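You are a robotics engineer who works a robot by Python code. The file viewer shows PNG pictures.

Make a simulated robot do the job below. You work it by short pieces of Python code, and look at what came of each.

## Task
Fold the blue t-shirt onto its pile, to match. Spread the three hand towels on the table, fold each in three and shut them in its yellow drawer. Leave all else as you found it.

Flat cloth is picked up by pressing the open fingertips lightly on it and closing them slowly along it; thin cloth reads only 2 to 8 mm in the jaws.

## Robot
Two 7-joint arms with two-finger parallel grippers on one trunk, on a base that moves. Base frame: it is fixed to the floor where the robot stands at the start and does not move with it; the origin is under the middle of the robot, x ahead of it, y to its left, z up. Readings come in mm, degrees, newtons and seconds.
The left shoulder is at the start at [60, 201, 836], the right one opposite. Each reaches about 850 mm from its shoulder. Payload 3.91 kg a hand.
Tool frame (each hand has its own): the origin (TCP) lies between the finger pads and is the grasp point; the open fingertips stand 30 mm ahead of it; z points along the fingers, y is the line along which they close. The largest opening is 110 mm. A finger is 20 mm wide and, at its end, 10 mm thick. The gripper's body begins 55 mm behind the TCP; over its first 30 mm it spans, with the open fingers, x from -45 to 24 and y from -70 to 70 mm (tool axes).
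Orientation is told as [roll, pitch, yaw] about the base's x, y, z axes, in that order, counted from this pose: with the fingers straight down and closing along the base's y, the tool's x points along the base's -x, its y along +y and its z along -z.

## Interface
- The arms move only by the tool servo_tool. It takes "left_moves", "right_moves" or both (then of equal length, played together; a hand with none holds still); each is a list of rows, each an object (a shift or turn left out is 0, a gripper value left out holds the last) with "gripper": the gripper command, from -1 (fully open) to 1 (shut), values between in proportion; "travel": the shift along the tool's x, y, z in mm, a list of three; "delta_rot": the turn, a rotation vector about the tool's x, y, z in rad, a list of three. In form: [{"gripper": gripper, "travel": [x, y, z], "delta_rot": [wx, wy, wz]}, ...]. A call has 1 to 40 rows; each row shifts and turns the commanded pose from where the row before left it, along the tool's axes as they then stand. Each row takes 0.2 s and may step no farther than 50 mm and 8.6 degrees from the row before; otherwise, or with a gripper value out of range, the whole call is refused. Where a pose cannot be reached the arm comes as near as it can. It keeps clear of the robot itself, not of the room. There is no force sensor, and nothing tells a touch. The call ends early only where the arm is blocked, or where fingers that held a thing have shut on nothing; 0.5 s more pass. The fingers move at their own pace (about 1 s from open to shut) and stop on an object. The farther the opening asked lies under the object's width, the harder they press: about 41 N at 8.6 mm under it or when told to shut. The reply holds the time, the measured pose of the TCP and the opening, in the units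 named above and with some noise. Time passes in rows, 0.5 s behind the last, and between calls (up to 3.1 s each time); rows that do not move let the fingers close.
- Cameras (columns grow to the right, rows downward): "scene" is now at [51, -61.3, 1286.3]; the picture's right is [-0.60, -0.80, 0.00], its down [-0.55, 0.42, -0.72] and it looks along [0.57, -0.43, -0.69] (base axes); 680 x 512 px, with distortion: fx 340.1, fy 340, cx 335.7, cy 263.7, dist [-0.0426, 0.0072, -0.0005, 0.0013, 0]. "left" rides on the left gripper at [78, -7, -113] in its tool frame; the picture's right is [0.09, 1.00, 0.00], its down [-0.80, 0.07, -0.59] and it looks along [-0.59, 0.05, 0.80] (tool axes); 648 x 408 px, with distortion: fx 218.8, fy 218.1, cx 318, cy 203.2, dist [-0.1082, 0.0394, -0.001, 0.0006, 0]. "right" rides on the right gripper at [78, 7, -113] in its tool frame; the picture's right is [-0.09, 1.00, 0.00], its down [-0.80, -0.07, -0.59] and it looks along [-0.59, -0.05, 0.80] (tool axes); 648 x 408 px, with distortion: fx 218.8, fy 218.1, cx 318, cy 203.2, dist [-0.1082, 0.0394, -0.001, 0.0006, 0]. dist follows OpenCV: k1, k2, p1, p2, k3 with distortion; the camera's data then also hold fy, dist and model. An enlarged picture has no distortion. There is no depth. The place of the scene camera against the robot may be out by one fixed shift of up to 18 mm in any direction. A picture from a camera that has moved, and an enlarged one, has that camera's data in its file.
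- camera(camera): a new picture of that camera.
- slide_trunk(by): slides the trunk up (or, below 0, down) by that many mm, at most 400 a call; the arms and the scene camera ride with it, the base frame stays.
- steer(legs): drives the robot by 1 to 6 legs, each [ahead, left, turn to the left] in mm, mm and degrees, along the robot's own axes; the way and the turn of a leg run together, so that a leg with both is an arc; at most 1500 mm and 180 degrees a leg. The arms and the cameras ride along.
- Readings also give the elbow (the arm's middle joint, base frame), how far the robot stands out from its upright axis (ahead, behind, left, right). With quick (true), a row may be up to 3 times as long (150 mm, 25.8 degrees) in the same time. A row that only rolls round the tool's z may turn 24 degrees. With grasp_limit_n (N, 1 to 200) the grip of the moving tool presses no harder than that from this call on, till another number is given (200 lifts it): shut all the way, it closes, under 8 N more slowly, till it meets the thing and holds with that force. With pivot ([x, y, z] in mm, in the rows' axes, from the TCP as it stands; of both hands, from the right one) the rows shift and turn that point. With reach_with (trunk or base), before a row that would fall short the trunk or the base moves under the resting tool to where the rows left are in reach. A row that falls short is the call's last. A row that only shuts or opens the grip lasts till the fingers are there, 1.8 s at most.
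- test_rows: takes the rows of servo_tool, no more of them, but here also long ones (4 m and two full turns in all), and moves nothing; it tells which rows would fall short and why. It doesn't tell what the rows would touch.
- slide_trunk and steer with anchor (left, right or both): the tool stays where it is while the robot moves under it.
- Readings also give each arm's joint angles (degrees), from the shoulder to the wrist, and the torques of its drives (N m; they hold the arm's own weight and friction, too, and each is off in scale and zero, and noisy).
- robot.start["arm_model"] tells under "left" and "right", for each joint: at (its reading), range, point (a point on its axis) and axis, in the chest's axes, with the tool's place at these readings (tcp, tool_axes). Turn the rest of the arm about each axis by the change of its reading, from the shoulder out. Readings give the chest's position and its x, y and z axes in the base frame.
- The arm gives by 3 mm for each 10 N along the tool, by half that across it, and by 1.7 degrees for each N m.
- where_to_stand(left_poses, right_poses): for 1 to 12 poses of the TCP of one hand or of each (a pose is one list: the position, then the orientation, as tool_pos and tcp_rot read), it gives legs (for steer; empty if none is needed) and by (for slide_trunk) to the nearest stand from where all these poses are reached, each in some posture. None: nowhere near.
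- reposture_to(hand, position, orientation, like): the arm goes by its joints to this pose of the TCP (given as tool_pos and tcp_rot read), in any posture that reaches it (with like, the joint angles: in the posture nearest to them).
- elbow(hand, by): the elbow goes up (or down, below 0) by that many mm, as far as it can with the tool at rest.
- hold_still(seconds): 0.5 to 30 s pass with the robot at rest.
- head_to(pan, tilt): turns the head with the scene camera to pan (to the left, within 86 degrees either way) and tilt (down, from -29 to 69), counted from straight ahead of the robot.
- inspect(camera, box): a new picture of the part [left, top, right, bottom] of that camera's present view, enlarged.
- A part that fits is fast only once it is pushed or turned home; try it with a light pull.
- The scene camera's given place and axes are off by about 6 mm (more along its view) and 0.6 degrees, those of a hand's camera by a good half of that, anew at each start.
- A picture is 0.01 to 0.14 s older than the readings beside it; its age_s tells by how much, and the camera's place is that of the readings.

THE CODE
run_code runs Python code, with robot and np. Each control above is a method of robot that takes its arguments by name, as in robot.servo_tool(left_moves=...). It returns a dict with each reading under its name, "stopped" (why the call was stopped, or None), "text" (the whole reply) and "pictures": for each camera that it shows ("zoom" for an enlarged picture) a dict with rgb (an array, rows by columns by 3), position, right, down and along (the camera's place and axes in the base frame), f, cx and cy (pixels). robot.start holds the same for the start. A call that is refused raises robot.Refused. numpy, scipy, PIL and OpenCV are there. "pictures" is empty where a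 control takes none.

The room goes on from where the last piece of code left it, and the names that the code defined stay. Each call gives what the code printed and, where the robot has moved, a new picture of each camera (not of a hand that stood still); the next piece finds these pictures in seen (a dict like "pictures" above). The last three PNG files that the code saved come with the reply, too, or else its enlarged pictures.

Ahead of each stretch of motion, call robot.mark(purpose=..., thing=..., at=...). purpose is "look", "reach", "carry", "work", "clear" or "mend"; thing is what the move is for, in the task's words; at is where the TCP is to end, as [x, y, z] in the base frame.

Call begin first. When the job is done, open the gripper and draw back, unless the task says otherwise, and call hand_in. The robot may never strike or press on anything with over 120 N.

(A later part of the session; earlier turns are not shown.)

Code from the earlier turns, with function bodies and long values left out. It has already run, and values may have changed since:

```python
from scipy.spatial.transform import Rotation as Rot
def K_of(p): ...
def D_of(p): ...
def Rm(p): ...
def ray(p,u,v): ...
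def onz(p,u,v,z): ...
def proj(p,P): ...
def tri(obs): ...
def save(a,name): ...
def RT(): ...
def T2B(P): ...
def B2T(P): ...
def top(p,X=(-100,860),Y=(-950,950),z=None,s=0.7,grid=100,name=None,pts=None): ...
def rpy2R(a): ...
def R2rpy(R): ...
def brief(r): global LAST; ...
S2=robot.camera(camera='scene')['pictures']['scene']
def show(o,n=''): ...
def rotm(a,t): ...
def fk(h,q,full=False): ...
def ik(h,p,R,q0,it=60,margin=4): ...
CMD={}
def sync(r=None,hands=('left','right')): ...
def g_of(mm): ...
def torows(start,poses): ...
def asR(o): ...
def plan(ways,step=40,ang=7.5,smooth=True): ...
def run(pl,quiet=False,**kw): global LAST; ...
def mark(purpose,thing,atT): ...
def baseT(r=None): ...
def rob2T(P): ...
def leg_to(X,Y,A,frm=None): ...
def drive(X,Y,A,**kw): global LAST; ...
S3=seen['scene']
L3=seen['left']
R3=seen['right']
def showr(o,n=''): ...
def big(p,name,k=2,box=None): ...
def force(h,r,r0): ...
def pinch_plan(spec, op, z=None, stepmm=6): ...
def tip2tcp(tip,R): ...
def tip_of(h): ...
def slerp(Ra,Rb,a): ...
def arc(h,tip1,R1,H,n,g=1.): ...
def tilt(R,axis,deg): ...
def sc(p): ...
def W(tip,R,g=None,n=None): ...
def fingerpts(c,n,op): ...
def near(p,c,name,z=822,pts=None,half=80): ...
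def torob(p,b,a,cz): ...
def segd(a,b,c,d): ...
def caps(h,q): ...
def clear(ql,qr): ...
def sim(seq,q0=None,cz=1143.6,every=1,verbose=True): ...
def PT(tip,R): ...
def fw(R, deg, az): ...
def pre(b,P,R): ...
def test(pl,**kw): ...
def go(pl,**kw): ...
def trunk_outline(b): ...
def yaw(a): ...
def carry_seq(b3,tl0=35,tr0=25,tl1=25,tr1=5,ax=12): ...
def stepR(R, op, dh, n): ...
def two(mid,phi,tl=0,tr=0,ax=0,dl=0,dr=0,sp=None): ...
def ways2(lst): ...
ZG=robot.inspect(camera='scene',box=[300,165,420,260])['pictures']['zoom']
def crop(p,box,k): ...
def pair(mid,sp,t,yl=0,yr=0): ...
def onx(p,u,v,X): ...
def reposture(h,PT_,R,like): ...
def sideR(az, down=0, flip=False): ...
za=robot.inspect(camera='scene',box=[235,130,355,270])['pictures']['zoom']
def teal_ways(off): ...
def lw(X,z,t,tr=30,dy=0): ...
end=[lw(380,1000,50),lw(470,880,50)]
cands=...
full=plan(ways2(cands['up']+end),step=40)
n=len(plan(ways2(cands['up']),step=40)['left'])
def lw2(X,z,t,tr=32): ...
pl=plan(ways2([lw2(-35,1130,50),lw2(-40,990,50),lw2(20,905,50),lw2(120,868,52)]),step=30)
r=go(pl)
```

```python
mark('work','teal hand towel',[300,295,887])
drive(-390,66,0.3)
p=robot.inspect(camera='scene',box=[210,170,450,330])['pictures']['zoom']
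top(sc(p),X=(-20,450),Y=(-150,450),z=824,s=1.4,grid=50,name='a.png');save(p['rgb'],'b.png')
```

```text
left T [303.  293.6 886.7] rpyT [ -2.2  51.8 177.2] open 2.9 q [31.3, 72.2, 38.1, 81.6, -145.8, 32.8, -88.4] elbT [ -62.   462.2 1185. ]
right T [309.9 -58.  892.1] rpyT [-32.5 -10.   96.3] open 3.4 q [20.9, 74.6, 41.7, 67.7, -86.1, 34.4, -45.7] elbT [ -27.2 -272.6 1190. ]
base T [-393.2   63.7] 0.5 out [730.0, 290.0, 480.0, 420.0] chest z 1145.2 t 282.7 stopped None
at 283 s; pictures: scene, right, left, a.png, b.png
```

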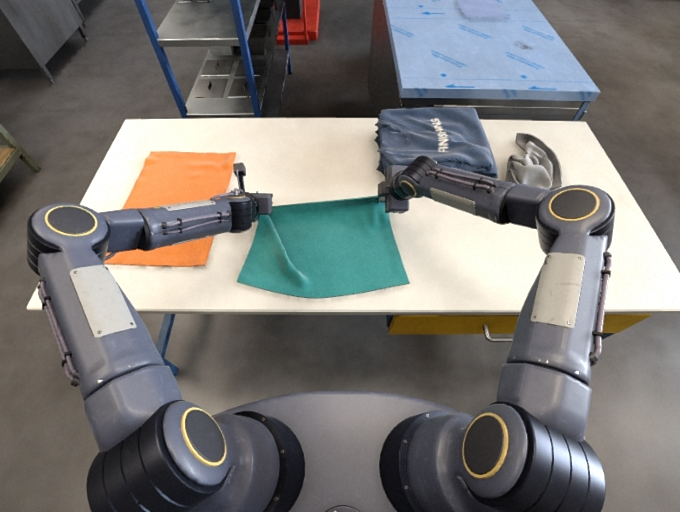

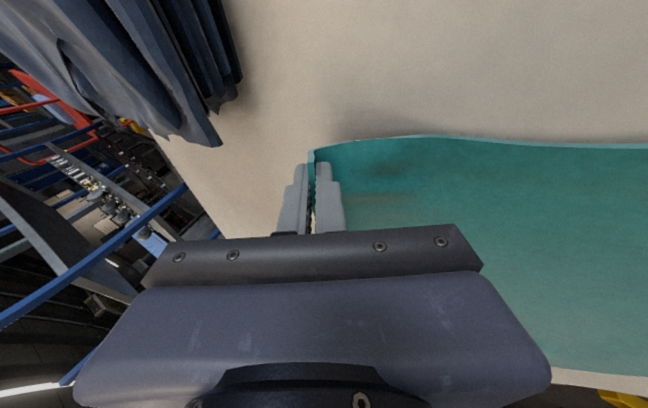

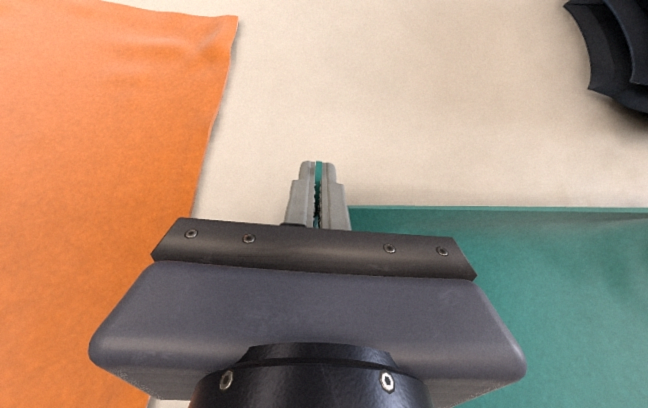

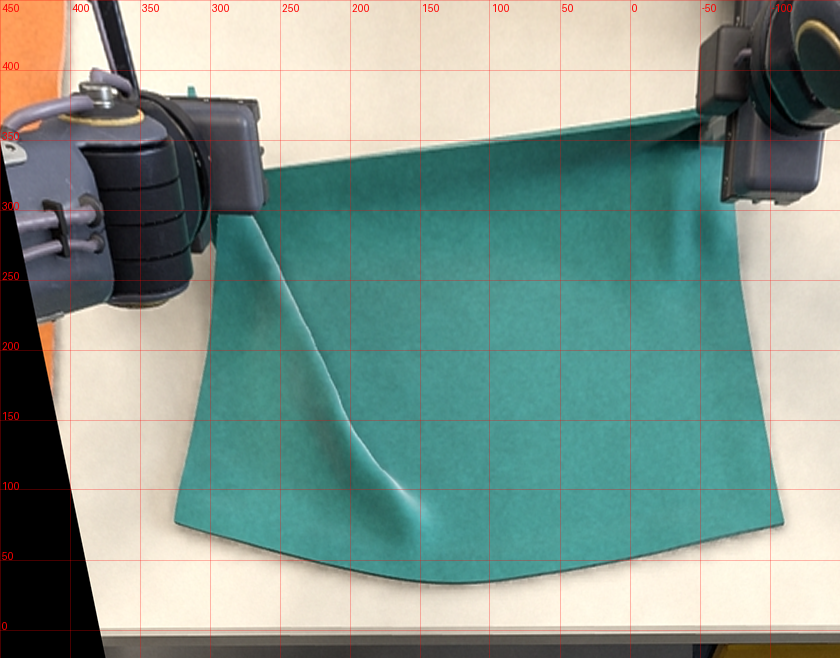

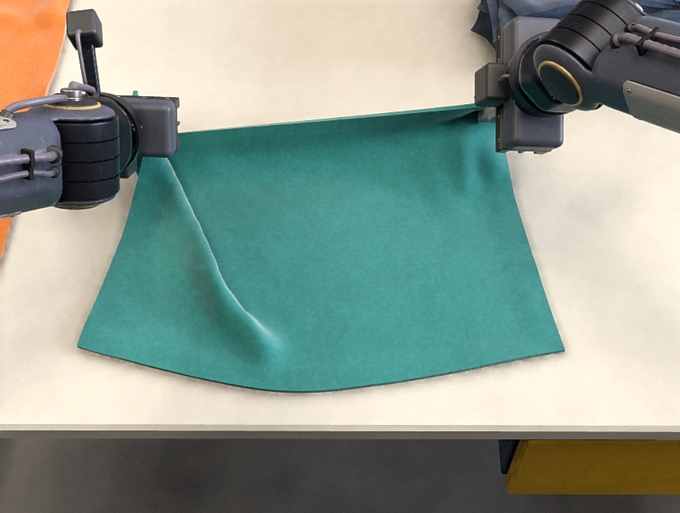

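```python
tl,tr=tip_of('left'),tip_of('right');print(tl,tr)
Rr=CMD['right'][1]
pl=plan({'left':[W(tl+[-8,22,0],fw(yaw(-135),48,0)),W(tl+[-18,50,-8],fw(yaw(-90),42,0))],'right':[W(tr+[-3,-5,-4],Rr),W(tr+[-6,-10,-12],Rr)]},step=20)
mark('work','teal hand towel',pl['left'][-1][0])
r=go(pl)
p=robot.inspect(camera='scene',box=[210,170,450,330])['pictures']['zoom']
top(sc(p),X=(-20,450),Y=(-150,450),z=824,s=1.4,grid=50,name='a.png')
```

```text
[326.6 293.6 868.2] [325.4 -51.8 867.2]
rows 14 every row is in reach
left T [287.9 343.  882.9] rpyT [ 42.   -0.2 -89.9] open 2.9 q [46.1, 82.3, 64.4, 79.2, -126.4, 44.8, -39.8] elbT [-104.9  511.6 1106. ]
right T [303.8 -67.  880.2] rpyT [-32.6 -10.1  96.4] open 3.4 q [22.3, 74.9, 40.5, 68.9, -87.2, 32.3, -45.0] elbT [ -30.1 -279.9 1187. ]
base T [-393.1   63.8] 0.5 out [720.0, 290.0, 510.0, 430.0] chest z 1146.3 t 286.1 stopped None
err {'left': array([-0.5, -0.6,  0.4]), 'right': array([-0.1,  0.9,  0.1])}
at 286 s; pictures: scene, right, left, a.png
```

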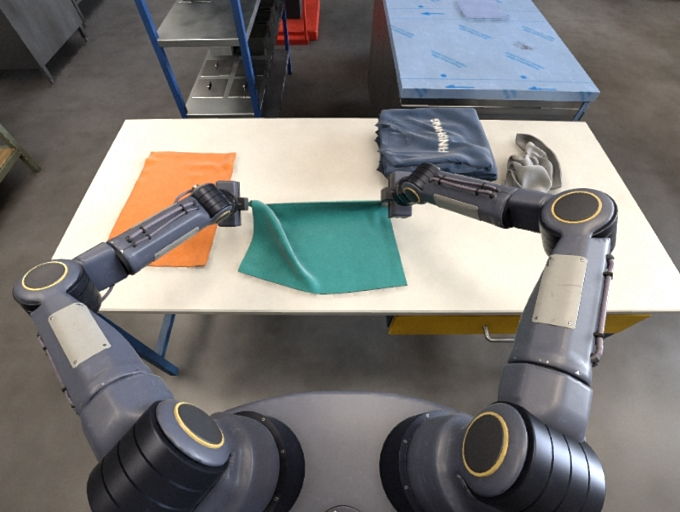

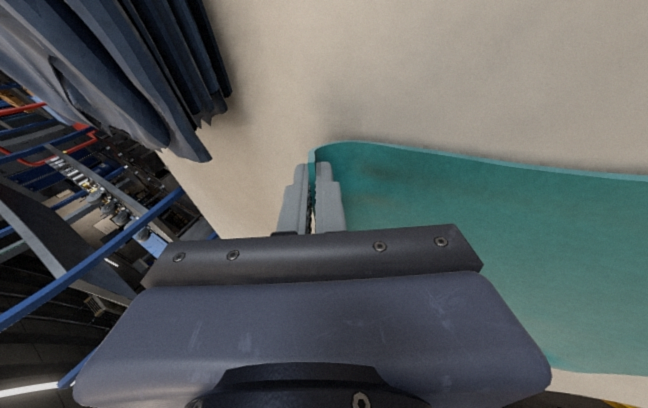

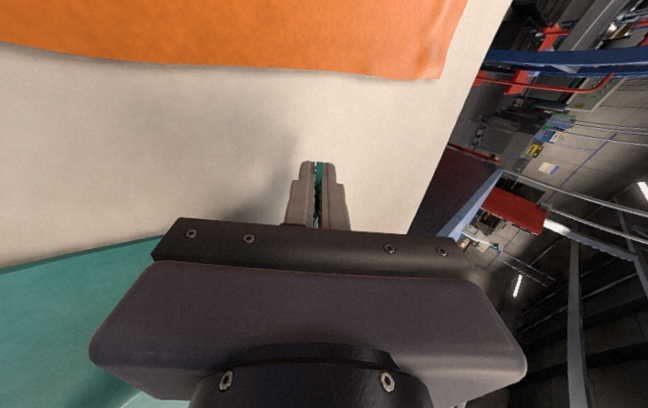

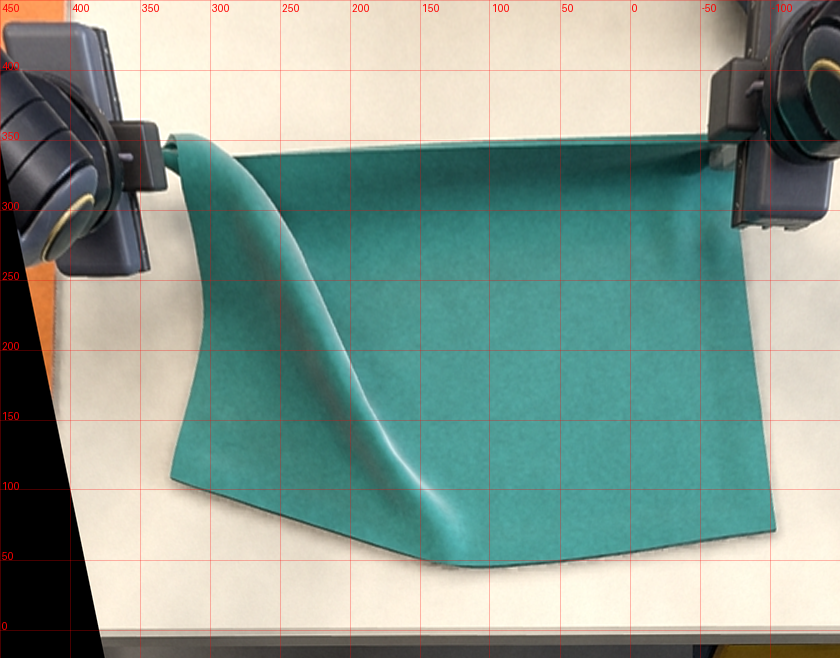

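```python
tl,tr=tip_of('left'),tip_of('right');Rl=CMD['left'][1];Rr=CMD['right'][1]
pl=plan({'left':[W(tl+[-4,4,-14],Rl,None,2),W(tl+[-4,8,-10],Rl,g_of(30),4),W(tl+[-4,65,0],Rl,g_of(40),4),W(tl+[-60,80,110],fw(yaw(-60),25,0),g_of(45))],
         'right':[W(tr+[6,-2,-14],Rr,None,2),W(tr+[14,-4,-10],Rr,g_of(30),4),W(tr+[5,-45,35],Rr,g_of(40),4),W(tr+[-60,-110,120],fw(yaw(70),20,0),g_of(45))]},step=30)
mark('clear','teal hand towel',pl['left'][-1][0])
r=go(pl)
p=robot.inspect(camera='scene',box=[210,170,450,330])['pictures']['zoom']
top(sc(p),X=(-20,450),Y=(-150,450),z=824,s=1.4,grid=50,name='a.png');save(p['rgb'],'b.png')
```

```text
rows 15 every row is in reach
left T [235.6 423.5 997.7] rpyT [ 21.7 -12.3 -62.3] open 44.9 q [51.2, 67.0, 75.8, 77.2, -92.7, 66.8, -35.7] elbT [-141.8  541.8 1186. ]
right T [ 248.5 -171.7 1003.5] rpyT [-19.   -6.5  71.3] open 44.2 q [26.8, 54.5, 44.2, 76.2, -70.2, 56.1, -35.9] elbT [ -85.4 -317.3 1288. ]
base T [-393.1   63.8] 0.5 out [680.0, 290.0, 540.0, 470.0] chest z 1145.6 t 289.7 stopped None
err {'left': array([-0.2, -0.1,  0.3]), 'right': array([-0.6,  0.1,  0.1])}
at 290 s; pictures: scene, right, left, a.png, b.png
```

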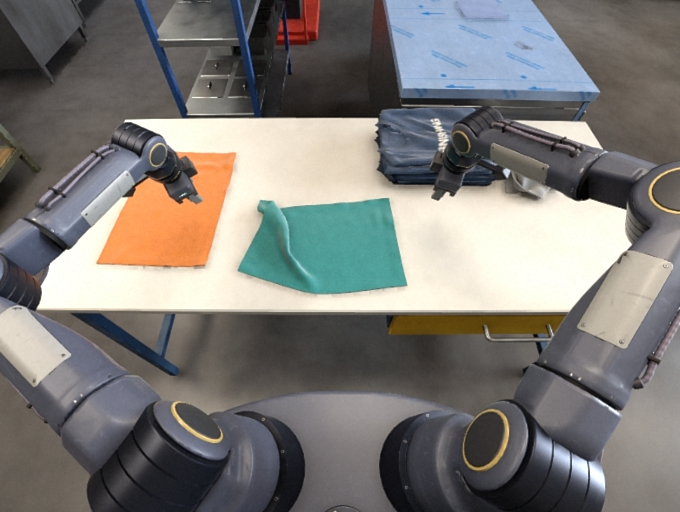

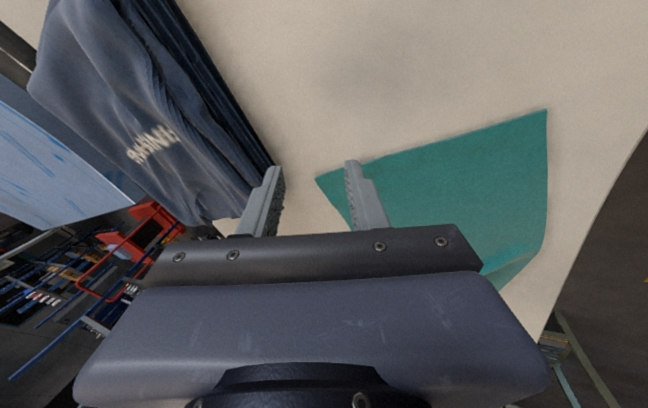

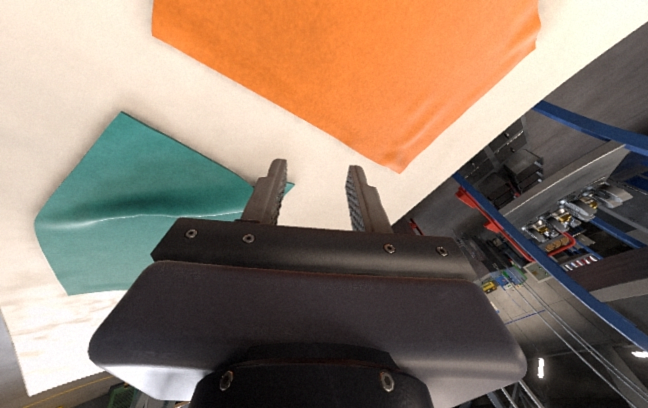

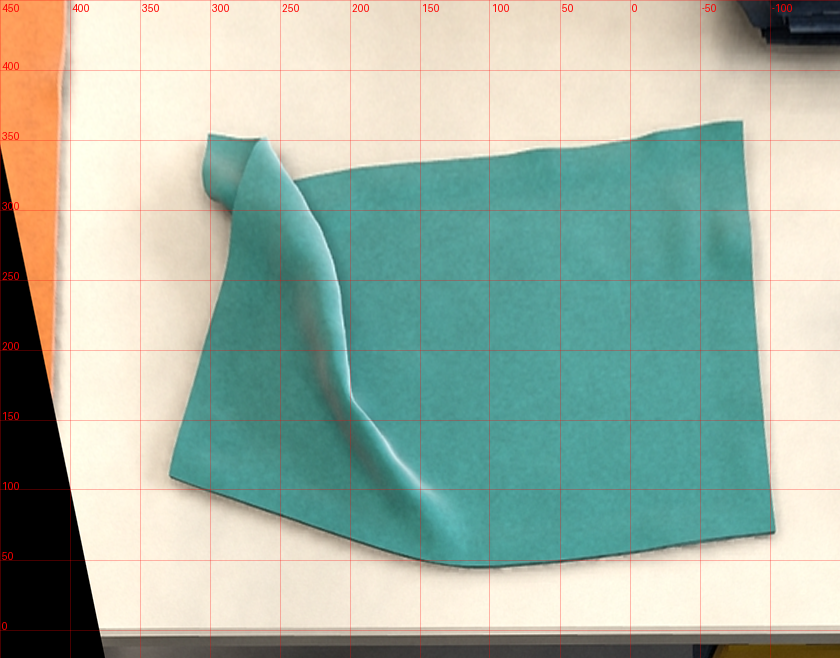

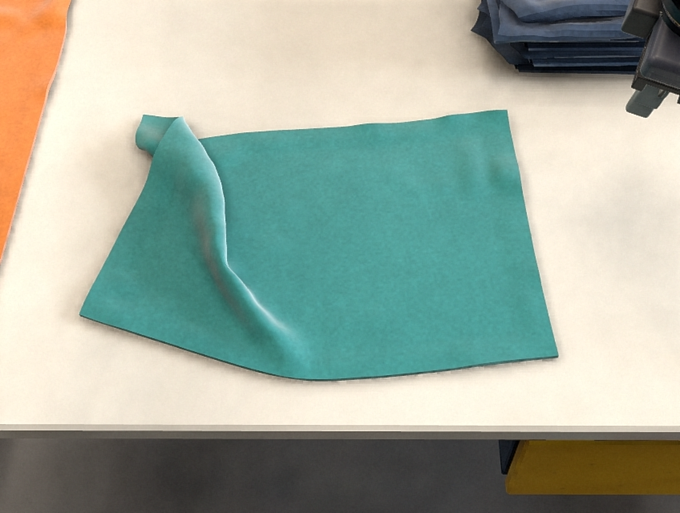

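```python
mark('mend','teal hand towel',[190,288,900])
drive(-255,100,0)
ap=np.array([50,120,0.]);c0=np.array([188,283,0.]);y0=-90-13
def rotp(p,a): return ap+Rot.from_euler('z',a,degrees=True).as_matrix()@(p-ap)
pl=plan({'left':[W(c0+[20,20,900],yaw(y0),g_of(95)),W(c0+[0,0,845],yaw(y0)),W(c0+[0,0,822.3],yaw(y0),None,3)],
         'right':[W([215,-10,900],yaw(80),g_of(95)),W([195,10,845],yaw(85)),W([195,10,820.5],yaw(85),None,3)]},step=34)
r=go(pl)
```

```text
left T [374.4 451.  997.1] rpyT [ 21.7 -12.2 -63. ] open 44.9 q [51.2, 67.1, 75.7, 77.2, -92.8, 66.8, -35.8] elbT [  -2.8  573.3 1186. ]
right T [ 381.2 -144.5 1003.1] rpyT [-19.   -6.5  70.7] open 44.2 q [26.8, 54.6, 44.2, 76.1, -70.2, 56.1, -36.0] elbT [  44.4 -286.6 1287. ]
base T [-259.6   99.1] -0.2 out [680.0, 290.0, 540.0, 470.0] chest z 1145.5 t 291.4 stopped None
rows 12 every row is in reach
left T [187.4 282.6 854. ] rpyT [   0.    0. -103.] open 94.8 q [44.4, 76.3, 59.7, 105.5, -95.1, 74.6, -42.6] elbT [  36.   543.7 1143. ]
right T [194.1  10.5 853.5] rpyT [ 0.1  0.2 85. ] open 95.3 q [15.2, 67.1, 35.4, 100.2, -77.1, 54.4, -16.5] elbT [  99.4 -225.1 1242. ]
base T [-259.6   99.1] -0.2 out [520.0, 290.0, 520.0, 400.0] chest z 1145.8 t 294.2 stopped None
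err {'left': array([-0.6, -0.4,  1.7]), 'right': array([-0.9,  0.5,  3. ])}
at 294 s; pictures: scene, right, left
```

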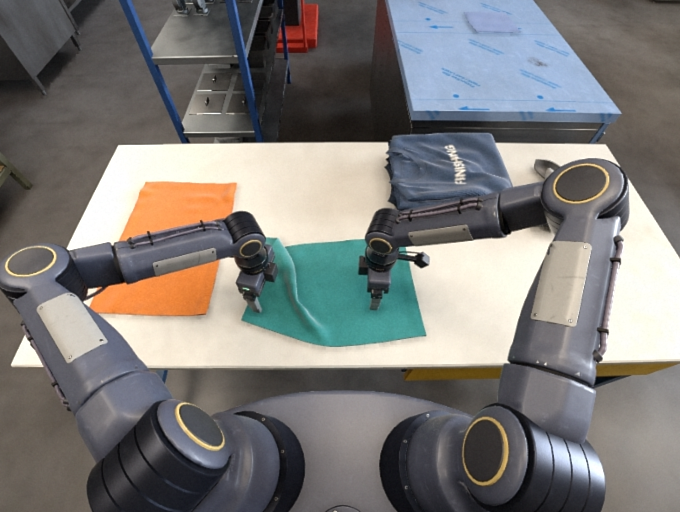

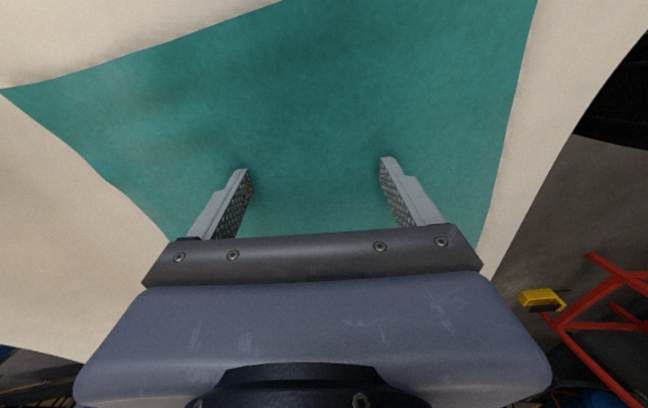

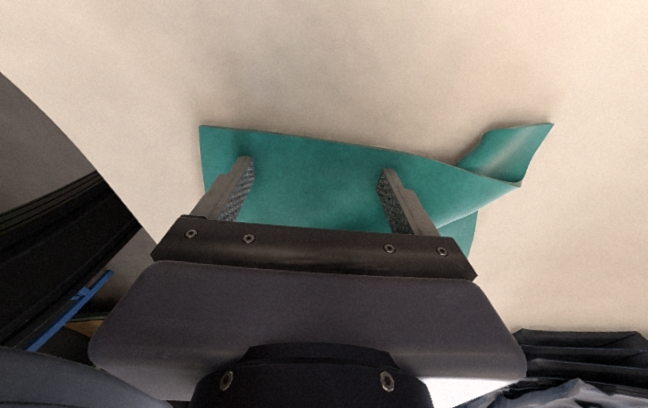

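```python
ws=[W(rotp(c0,a)+[0,0,822.5],yaw(y0+a),None,3) for a in(7,14,21)]+[W(rotp(c0,21)+[0,0,822.5],yaw(y0+21),None,1),W(rotp(c0,21)+[10,25,880],yaw(y0+21),None,3)]
mark('mend','teal hand towel',ws[2][0])
r=go(plan({'left':ws}))
p=robot.inspect(camera='scene',box=[190,210,450,380])['pictures']['zoom']
top(sc(p),X=(-20,450),Y=(-150,450),z=824,s=1.4,grid=50,name='a.png')
```

```text
rows 13 every row is in reach
left T [130.1 345.5 909.5] rpyT [  0.3  -0.2 -82.3] open 94.8 q [59.5, 65.4, 68.6, 119.1, -89.5, 76.5, -26.1] elbT [ -42.   597.6 1187. ]
right T [194.1  10.5 853.5] rpyT [ 0.1  0.2 85. ] open 95.3 q [15.2, 67.0, 35.4, 100.2, -77.0, 54.5, -16.5] elbT [  99.4 -225.1 1242. ]
base T [-259.6   99.1] -0.2 out [520.0, 290.0, 570.0, 400.0] chest z 1145.5 t 298.0 stopped None
err {'left': array([-0.3, -1.2, -0.5])}
at 298 s; pictures: scene, left, a.png
```

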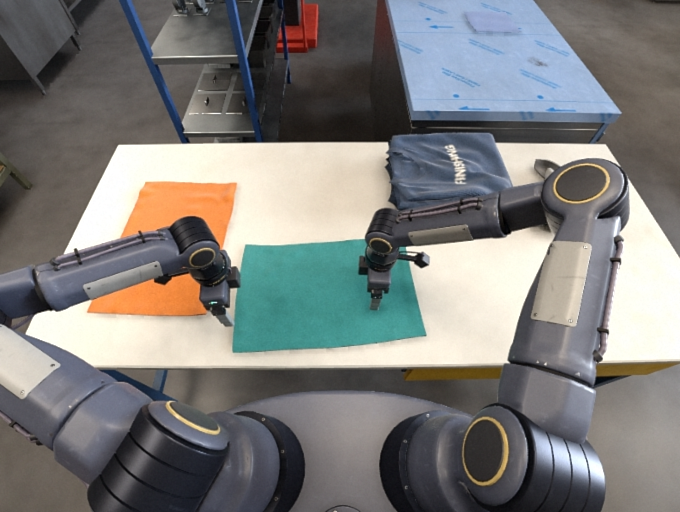

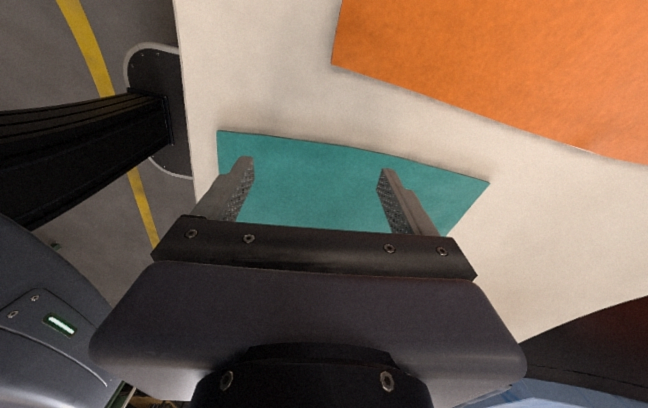

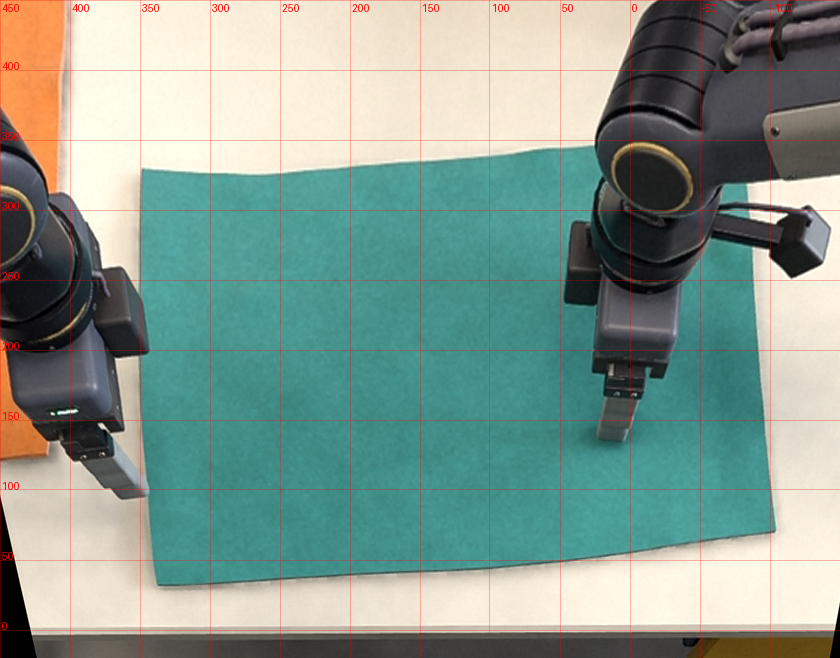

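```python
Gz=sc(ZG)
zg=robot.inspect(camera='scene',box=[500,340,640,400])['pictures']['zoom']
show([(Gz,142,57),(sc(za),497,104)],'G1');show([(Gz,518,287),(sc(za),600,328)],'G2')
show([(Gz,459,408),(sc(za),514,377)],'G3');show([(Gz,215,33),(sc(za),545,108)],'rim near G1?')
for z in (835,850): print(z,[B2T(onz(sc(za),*q,z)).round() for q in[(497,104),(545,108),(590,145),(618,200),(615,270),(600,328),(565,333),(499,140)]])
show([(sc(S3),581,318),(sc(S2),574,442)],'handle root');show([(sc(S3),585,331),(sc(S2),574,459)],'handle left bend');show([(sc(S3),646,329),(sc(S2),656,485)],'handle right bend')
```

```text
G1 [ 639.2 -534.4  850.1] [0.3, 0.3] base [1011.1 -927.1  850.1]
G2 [ 398.3 -605.8  840.2] [0.0, 0.0] base [ 759.8 -922.2  840.2]
G3 [ 361.9 -538.8  828.8] [0.2, 0.2] base [ 745.4 -847.4  828.8]
rim near G1? [ 626.2 -574.8  856.1] [0.2, 0.2] base [ 986.4 -961.6  856.1]
835 [array([ 657., -535.,  835.]), array([ 651., -577.,  835.]), array([ 604., -613.,  835.]), array([ 538., -632.,  835.]), array([ 461., -623.,  835.]), array([ 403., -607.,  835.]), array([ 398., -579.,  835.]), array([ 612., -535.,  835.])]
850 [array([ 640., -535.,  850.]), array([ 634., -576.,  850.]), array([ 587., -611.,  850.]), array([ 523., -629.,  850.]), array([ 448., -620.,  850.]), array([ 390., -604.,  850.]), array([ 386., -578.,  850.]), array([ 595., -535.,  850.])]
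handle root [  12.9 -336.7  697.1] [1.1, 1.1] base [ 473.8 -549.2  697.1]
handle left bend [ -22.4 -340.2  685.4] [1.5, 1.5] base [ 439.1 -541.9  685.4]
handle right bend [ -19.3 -513.2  688.4] [0.2, 0.2] base [ 389.8 -707.7  688.4]
at 298 s; pictures: 324_zoom.png
```

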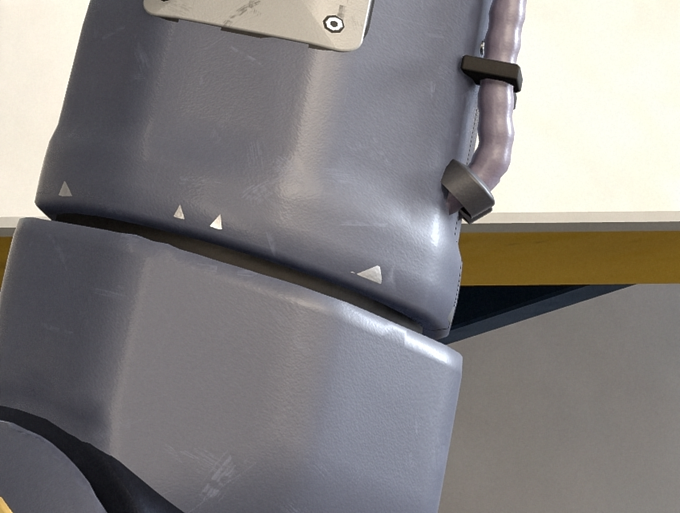

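```python
Lr=torob(L3,np.array([-396.6,324.6]),-0.3,0)
print([onz(Lr,*q,240).round() for q in[(240,94),(288,150),(250,197),(177,120)]])
pl=plan({'left':[W([260,330,985],yaw(-80),g_of(40))],'right':[W([200,5,880],yaw(80),g_of(70)),W([220,-90,985],yaw(20),g_of(36))]} if False else
        {'left':[W([170,345,930],yaw(-82),g_of(70)),W([290,280,990],yaw(-78),g_of(38))],'right':[W([200,5,880],yaw(80),g_of(70)),W([180,-60,990],yaw(20),g_of(36))]},step=36)
mark('reach','grey hand towel',pl['left'][-1][0])
r=go(pl,quiet=True)
mark('reach','grey hand towel',[540,-420,1020])
r=robot.steer(legs=[leg_to(-200,-380,-5),leg_to(-50,-440,-15,frm=(np.array([-200,-380.]),-5))]);brief(r);sync(r)
```

```text
[array([ 57., 248., 240.]), array([242.,  35., 240.]), array([  56., -228.,  240.]), array([-216.,  134.,  240.])]
rows 10 every row is in reach
left T [ 523.5 -399.9 1019.5] rpyT [ -0.1  -0.2 -92.3] open 37.7 q [31.4, 65.9, 71.7, 81.4, -77.2, 90.9, -33.4] elbT [ 359.1 -131.2 1220. ]
right T [ 332.7 -700.9 1020. ] rpyT [0.  0.  5.9] open 35.8 q [21.2, 37.4, 41.9, 107.0, -50.9, 61.9, 27.6] elbT [ 100.1 -852.3 1373. ]
base T [ -52.6 -438.6] -14.4 out [610.0, 290.0, 470.0, 440.0] chest z 1145.8 t 304.7 stopped None
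at 305 s; pictures: scene, right, left
```

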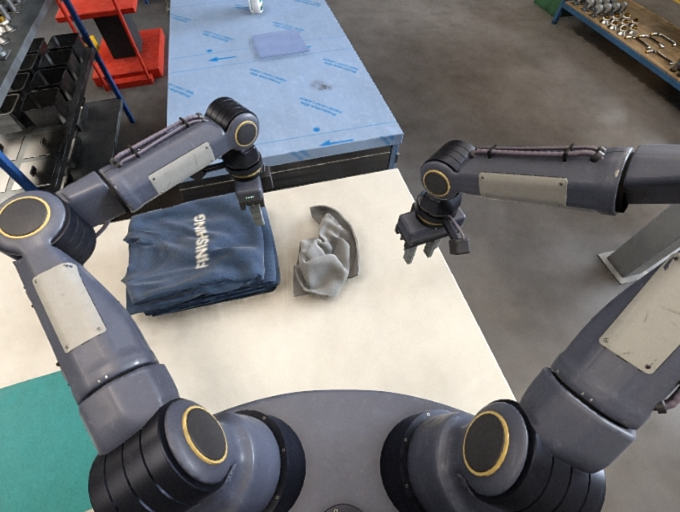

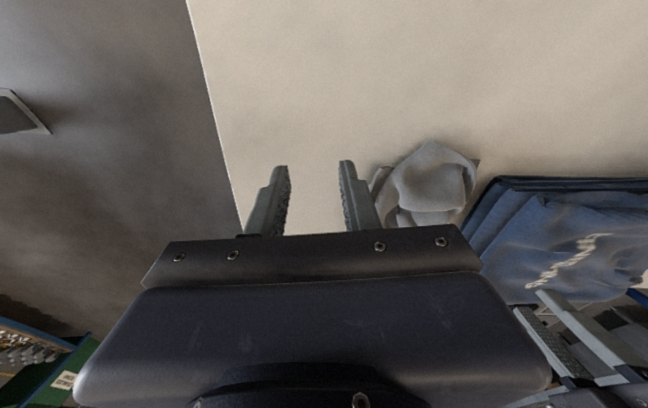

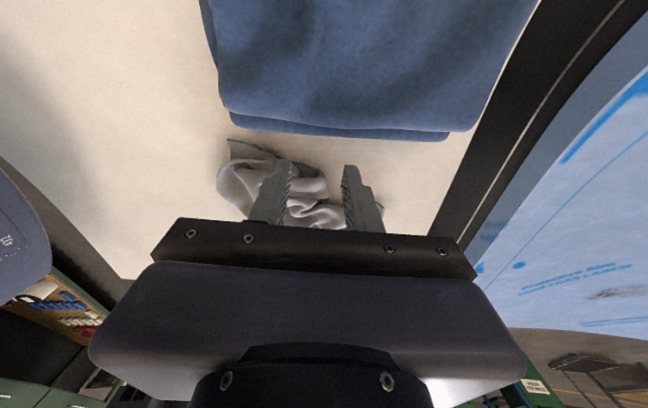

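```python
zg=robot.inspect(camera='scene',box=[275,195,385,305])['pictures']['zoom']
RL1=fw(yaw(-95),10,-90);RR1=yaw(-8)
cL=np.array([636,-549,0.]);cR=np.array([414,-611,0.])
pl=plan({'left':[W([600,-520,945],RL1,g_of(38)),W(cL+[0,3,885],RL1)],'right':[W([395,-630,930],RR1,g_of(36)),W(cR+[0,0,885],RR1)]},step=32)
mark('reach','grey hand towel',cL+[0,0,858])
r=go(pl)
a=robot.inspect(camera='left',box=[230,80,410,230])['pictures']['zoom'];b=robot.inspect(camera='right',box=[230,80,410,230])['pictures']['zoom']
```

```text
rows 8 every row is in reach
left T [ 636.  -540.3  914.9] rpyT [  0.9 -10.  -95.1] open 37.7 q [5.6, 89.7, 66.5, 29.3, -79.8, 80.6, -57.5] elbT [ 388.8 -310.6 1136. ]
right T [ 413.7 -610.7  915.2] rpyT [-0.   0.1 -7.9] open 35.8 q [3.2, 61.1, 30.3, 90.4, -58.9, 56.7, 51.8] elbT [ 223.  -790.2 1293. ]
base T [ -52.5 -438.6] -14.4 out [750.0, 290.0, 300.0, 350.0] chest z 1145.4 t 307.2 stopped None
err {'left': array([0. , 0.5, 0.4]), 'right': array([-0.3,  0.3,  0.2])}
at 307 s; pictures: scene, right, left, 329_zoom.png, 332_zoom.png, 333_zoom.png
```

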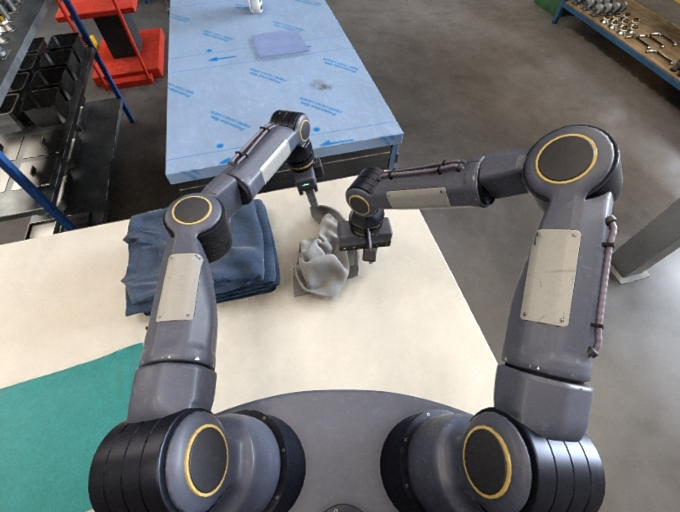

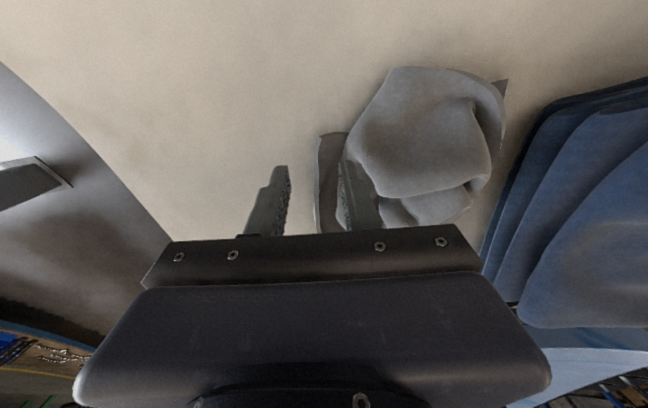

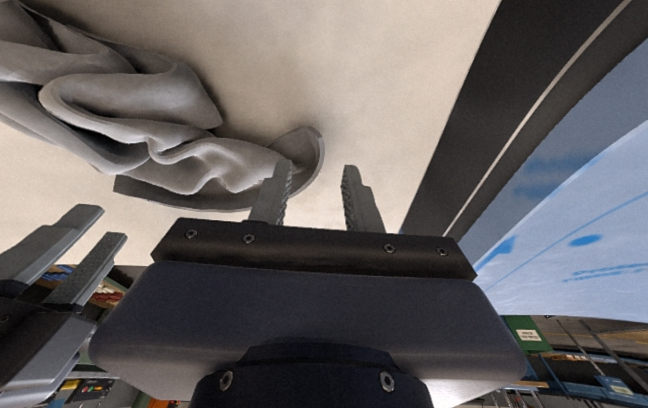

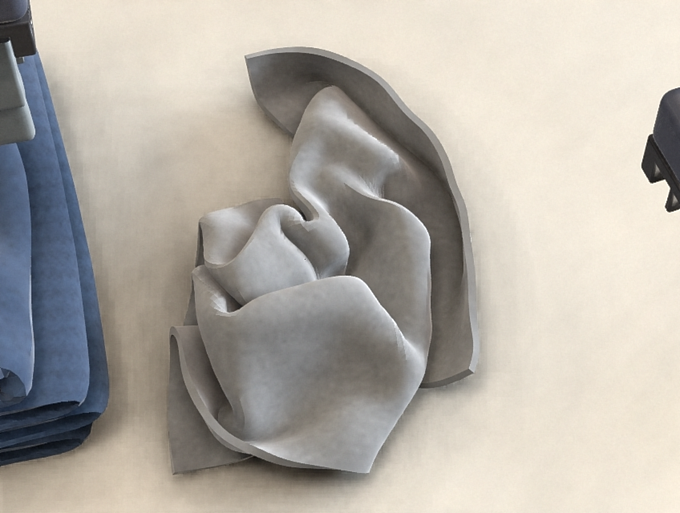

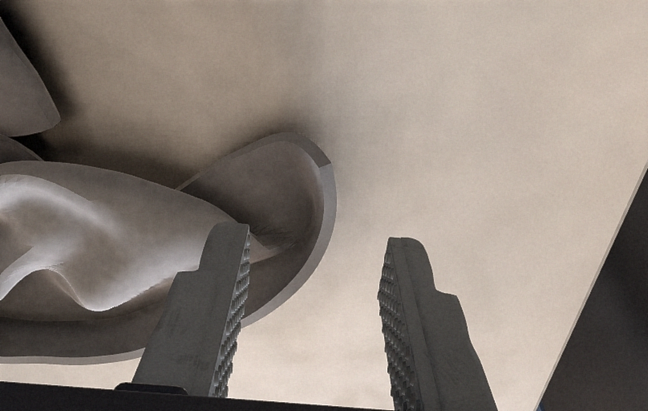

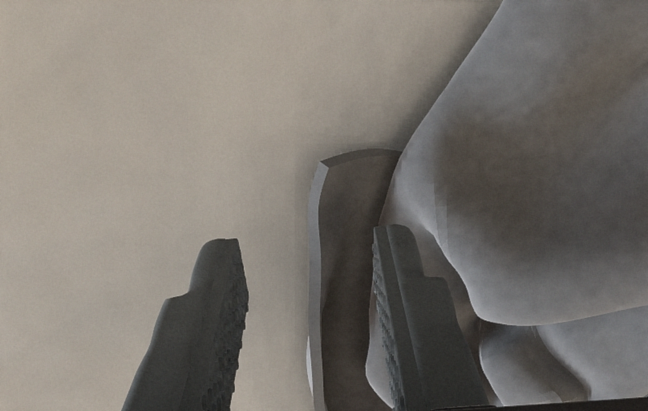

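```python
show([(a,325,165),(sc(zg),247,57)],'G1');show([(b,324,164),(sc(zg),474,370)],'G2')
cL=np.array([637,-550,0.]);cR=np.array([415,-613,0.])
r=go(plan({'left':[W(cL+[0,0,827],RL1,g_of(36),5)],'right':[W(cR+[0,0,823],RR1,g_of(32),5)]}))
mark('work','grey hand towel',cL+[0,0,858])
r=run(plan({'left':[(None,None,g_of(20),2),(None,None,1.,1),(None,None,1.,1)],'right':[(None,None,g_of(18),2),(None,None,1.,1),(None,None,1.,1)]}))
r=go(plan({'left':[W([630,-548,910],RL1)],'right':[W([405,-622,910],yaw(5))]},step=22))
a=robot.inspect(camera='left',box=[230,80,410,230])['pictures']['zoom'];b=robot.inspect(camera='right',box=[230,80,410,230])['pictures']['zoom']
```

```text
G1 [ 638.2 -535.1  851.5] [0.1, 0.1] base [1009.8 -927.3  851.5]
G2 [ 400.1 -606.6  843.8] [0.5, 0.5] base [ 761.3 -923.6  843.8]
rows 5 every row is in reach
left T [ 636.6 -544.5  856.9] rpyT [  0.8 -10.  -95.1] open 37.7 q [4.4, 95.6, 64.5, 23.3, -79.4, 75.9, -61.1] elbT [ 382.8 -328.3 1106. ]
right T [ 415.  -612.8  855.1] rpyT [ 0.2  0.  -7.8] open 32.9 q [3.9, 68.1, 26.5, 88.3, -63.5, 51.1, 53.4] elbT [ 241.8 -786.4 1257. ]
base T [ -52.5 -438.6] -14.4 out [750.0, 290.0, 290.0, 340.0] chest z 1145.3 t 308.7 stopped None
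err {'left': array([-0.4,  0.3,  0.4]), 'right': array([-0. ,  0.2,  2.1])}
left T [ 637.  -544.2  857. ] rpyT [  0.7  -9.9 -95.1] open 3.1 q [4.2, 95.6, 64.3, 22.8, -79.1, 76.0, -61.4] elbT [ 383.1 -329.2 1106. ]
right T [ 414.9 -612.8  853.8] rpyT [ 0.3 -0.2 -7.7] open 2.4 q [3.8, 68.1, 26.3, 88.5, -63.8, 50.6, 53.6] elbT [ 241.8 -786.4 1257. ]
base T [ -52.5 -438.6] -14.4 out [750.0, 290.0, 290.0, 340.0] chest z 1145.1 t 315.2 stopped None
err {'left': array([0. , 0.6, 0.5]), 'right': array([-0.1,  0.2,  0.8])}
rows 5 every row is in reach
left T [ 629.3 -542.3  940.3] rpyT [  0.7  -9.9 -95.1] open 3.1 q [6.1, 87.1, 67.4, 32.9, -79.8, 82.6, -55.0] elbT [ 389.5 -303.1 1149. ]
right T [ 404.5 -622.3  940.2] rpyT [ 0.  -0.1  5.1] open 2.4 q [6.2, 57.5, 33.9, 93.1, -59.0, 59.3, 38.6] elbT [ 206.  -806.1 1305. ]
base T [ -52.5 -438.6] -14.4 out [740.0, 290.0, 310.0, 370.0] chest z 1144.9 t 316.7 stopped None
err {'left': array([-0.7,  0.5,  0.8]), 'right': array([-0.5, -0.3,  0.2])}
at 317 s; pictures: scene, right, left, 340_zoom.png, 341_zoom.png
```

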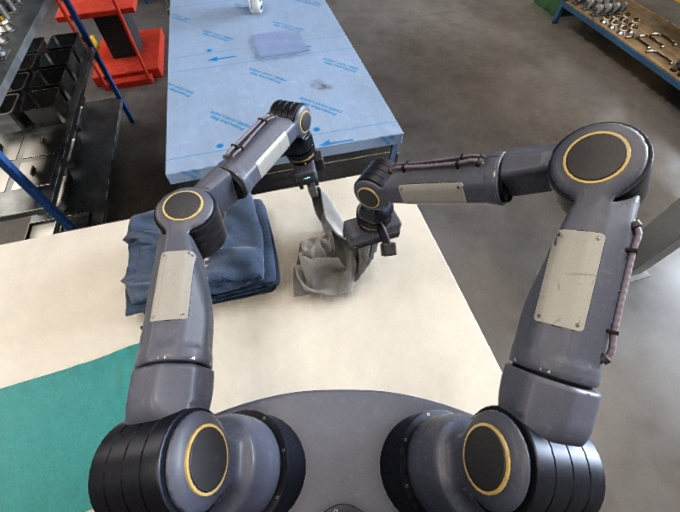

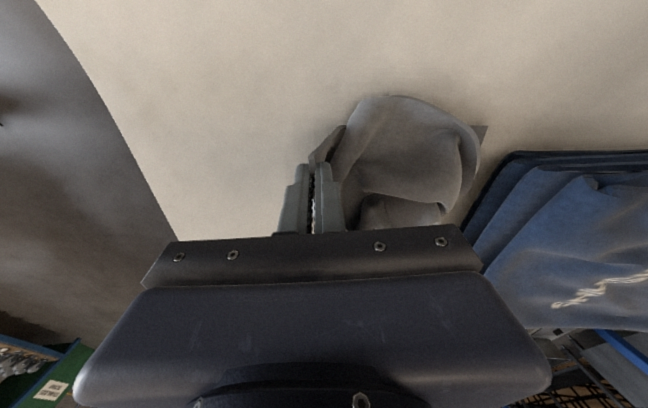

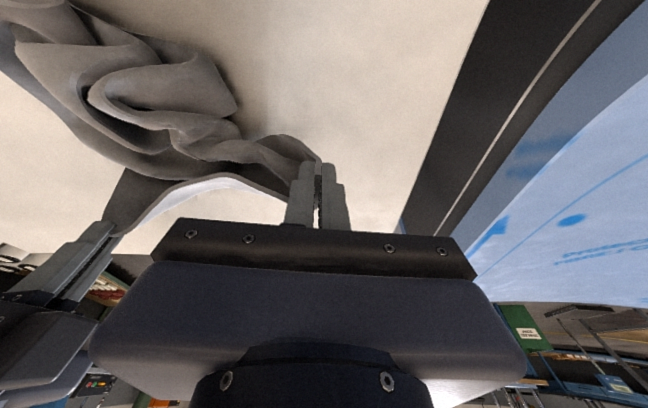

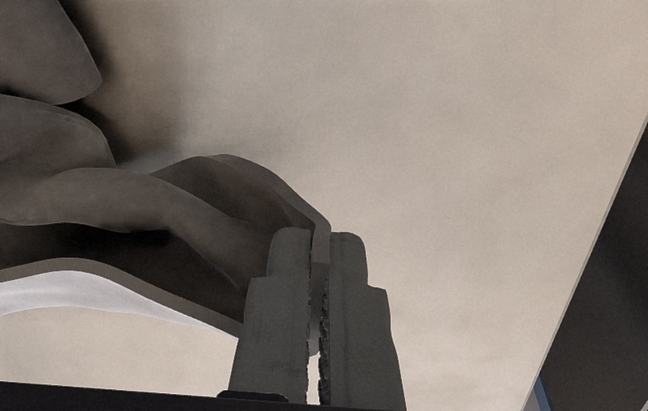

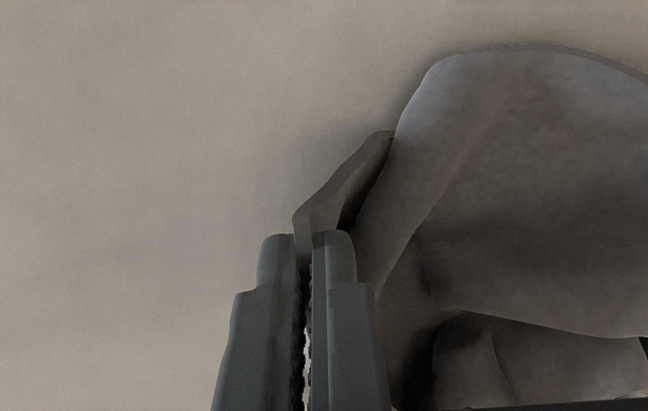

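```python
def gp(mid,phi,sp,yl,yr,t):
    u=np.array([np.cos(np.radians(phi)),np.sin(np.radians(phi)),0]);mid=np.array(mid,float)
    return W(mid-u*sp/2,fw(yaw(yl),t,-14)),W(mid+u*sp/2,fw(yaw(yr),t,-14))
lst=[gp([505,-595,1020],-150,238,-112,25,8),gp([480,-600,1170],-126,240,-112,55,20),gp([465,-600,1320],-104,240,-104,76,35)]
pl=plan(ways2(lst),step=28)
mark('work','grey hand towel',pl['left'][-1][0])
r=go(pl)
```

```text
rows 17 every row is in reach
left T [ 476.3 -478.5 1344.3] rpyT [  34.8    0.2 -104. ] open 3.1 q [12.8, 38.7, 84.4, 75.2, -79.0, 96.4, -37.7] elbT [ 288.2 -178.9 1378. ]
right T [ 418.5 -712.5 1344.2] rpyT [-35.    0.   75.8] open 2.4 q [17.8, 21.4, 63.3, 77.6, -56.4, 78.5, -50.4] elbT [  31.6 -815.2 1429. ]
base T [ -52.5 -438.6] -14.4 out [550.0, 290.0, 400.0, 430.0] chest z 1145.5 t 321.7 stopped None
err {'left': array([-1. ,  0.9, -0.3]), 'right': array([-0.8, -0.2, -0.4])}
at 322 s; pictures: scene, right, left
```

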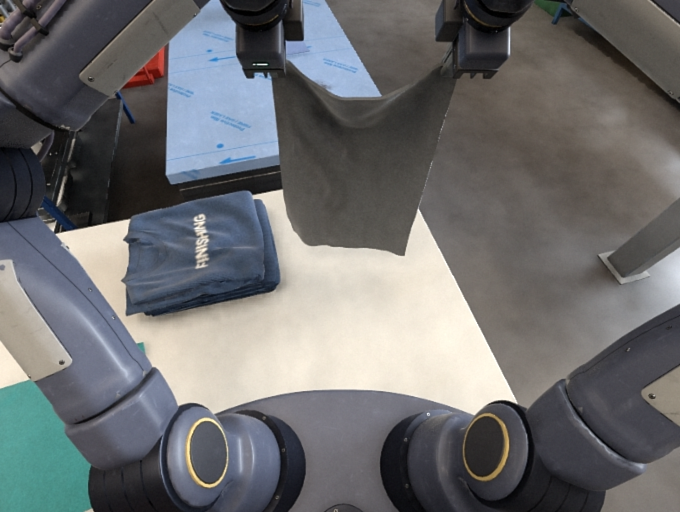

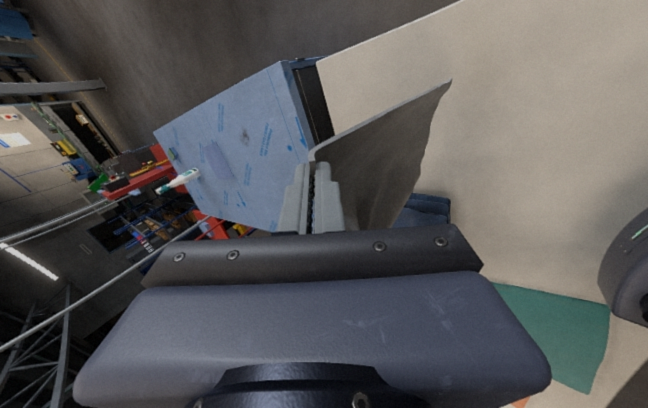

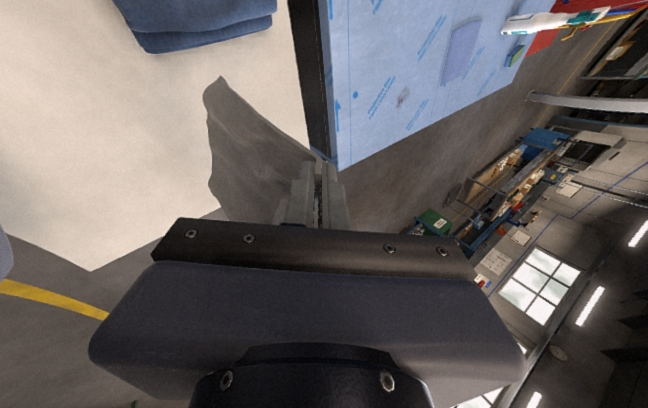

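```python
print([B2T(onz(R3,*q,z)).round() for q in[(590,172),(640,122)] for z in(0,300)])
mark('carry','grey hand towel',[-20,-480,1344])
drive(-520,-530,0)
print(tip_of('left'),tip_of('right'))
def gq(X,z,t,sp=262): return W([X,-605+sp/2,z],fw(yaw(-90),t,0)),W([X,-605-sp/2,z],fw(yaw(90),t,0))
pl=plan(ways2([gq(-35,1200,28,256),gq(-50,1020,20),gq(20,915,20),gq(170,865,25)]),step=32)
mark('work','grey hand towel',pl['left'][-1][0])
r=go(pl)
```

```text
[array([-1670.,   663.,     0.]), array([-1240.,   464.,   300.]), array([-1673.,   382.,     0.]), array([-1243.,   259.,   300.])]
left T [  10.2 -433.8 1343.2] rpyT [ 35.    0.2 -90.4] open 3.1 q [13.0, 38.7, 84.4, 75.4, -79.2, 96.1, -37.6] elbT [-245.4 -186.6 1377. ]
right T [   8.8 -674.9 1343.2] rpyT [-34.9  -0.1  89.4] open 2.4 q [17.7, 21.5, 63.2, 77.6, -56.5, 78.4, -50.4] elbT [-343.5 -866.1 1428. ]
base T [-517.4 -516.2] -0.7 out [550.0, 290.0, 410.0, 430.0] chest z 1145.4 t 324.8 stopped None
[  27.4 -433.8 1318.6] [  26.  -675.  1318.6]
rows 20 every row is in reach
left T [ 155.8 -475.2  893. ] rpyT [ 24.9   0.  -90.1] open 3.1 q [12.8, 83.3, 54.2, 65.7, -103.4, 61.4, -31.0] elbT [-124.8 -239.6 1156. ]
right T [ 156.9 -736.3  893. ] rpyT [-25.1  -0.2  89.9] open 2.4 q [22.8, 68.6, 37.0, 70.8, -83.4, 43.2, -46.9] elbT [-171.7 -881.9 1219. ]
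base T [-517.5 -516.3] -0.7 out [700.0, 290.0, 360.0, 440.0] chest z 1144.9 t 329.5 stopped None
err {'left': array([-1.5, -1.2,  0.8]), 'right': array([-0.4, -0.3,  0.8])}
at 330 s; pictures: scene, right, left
```

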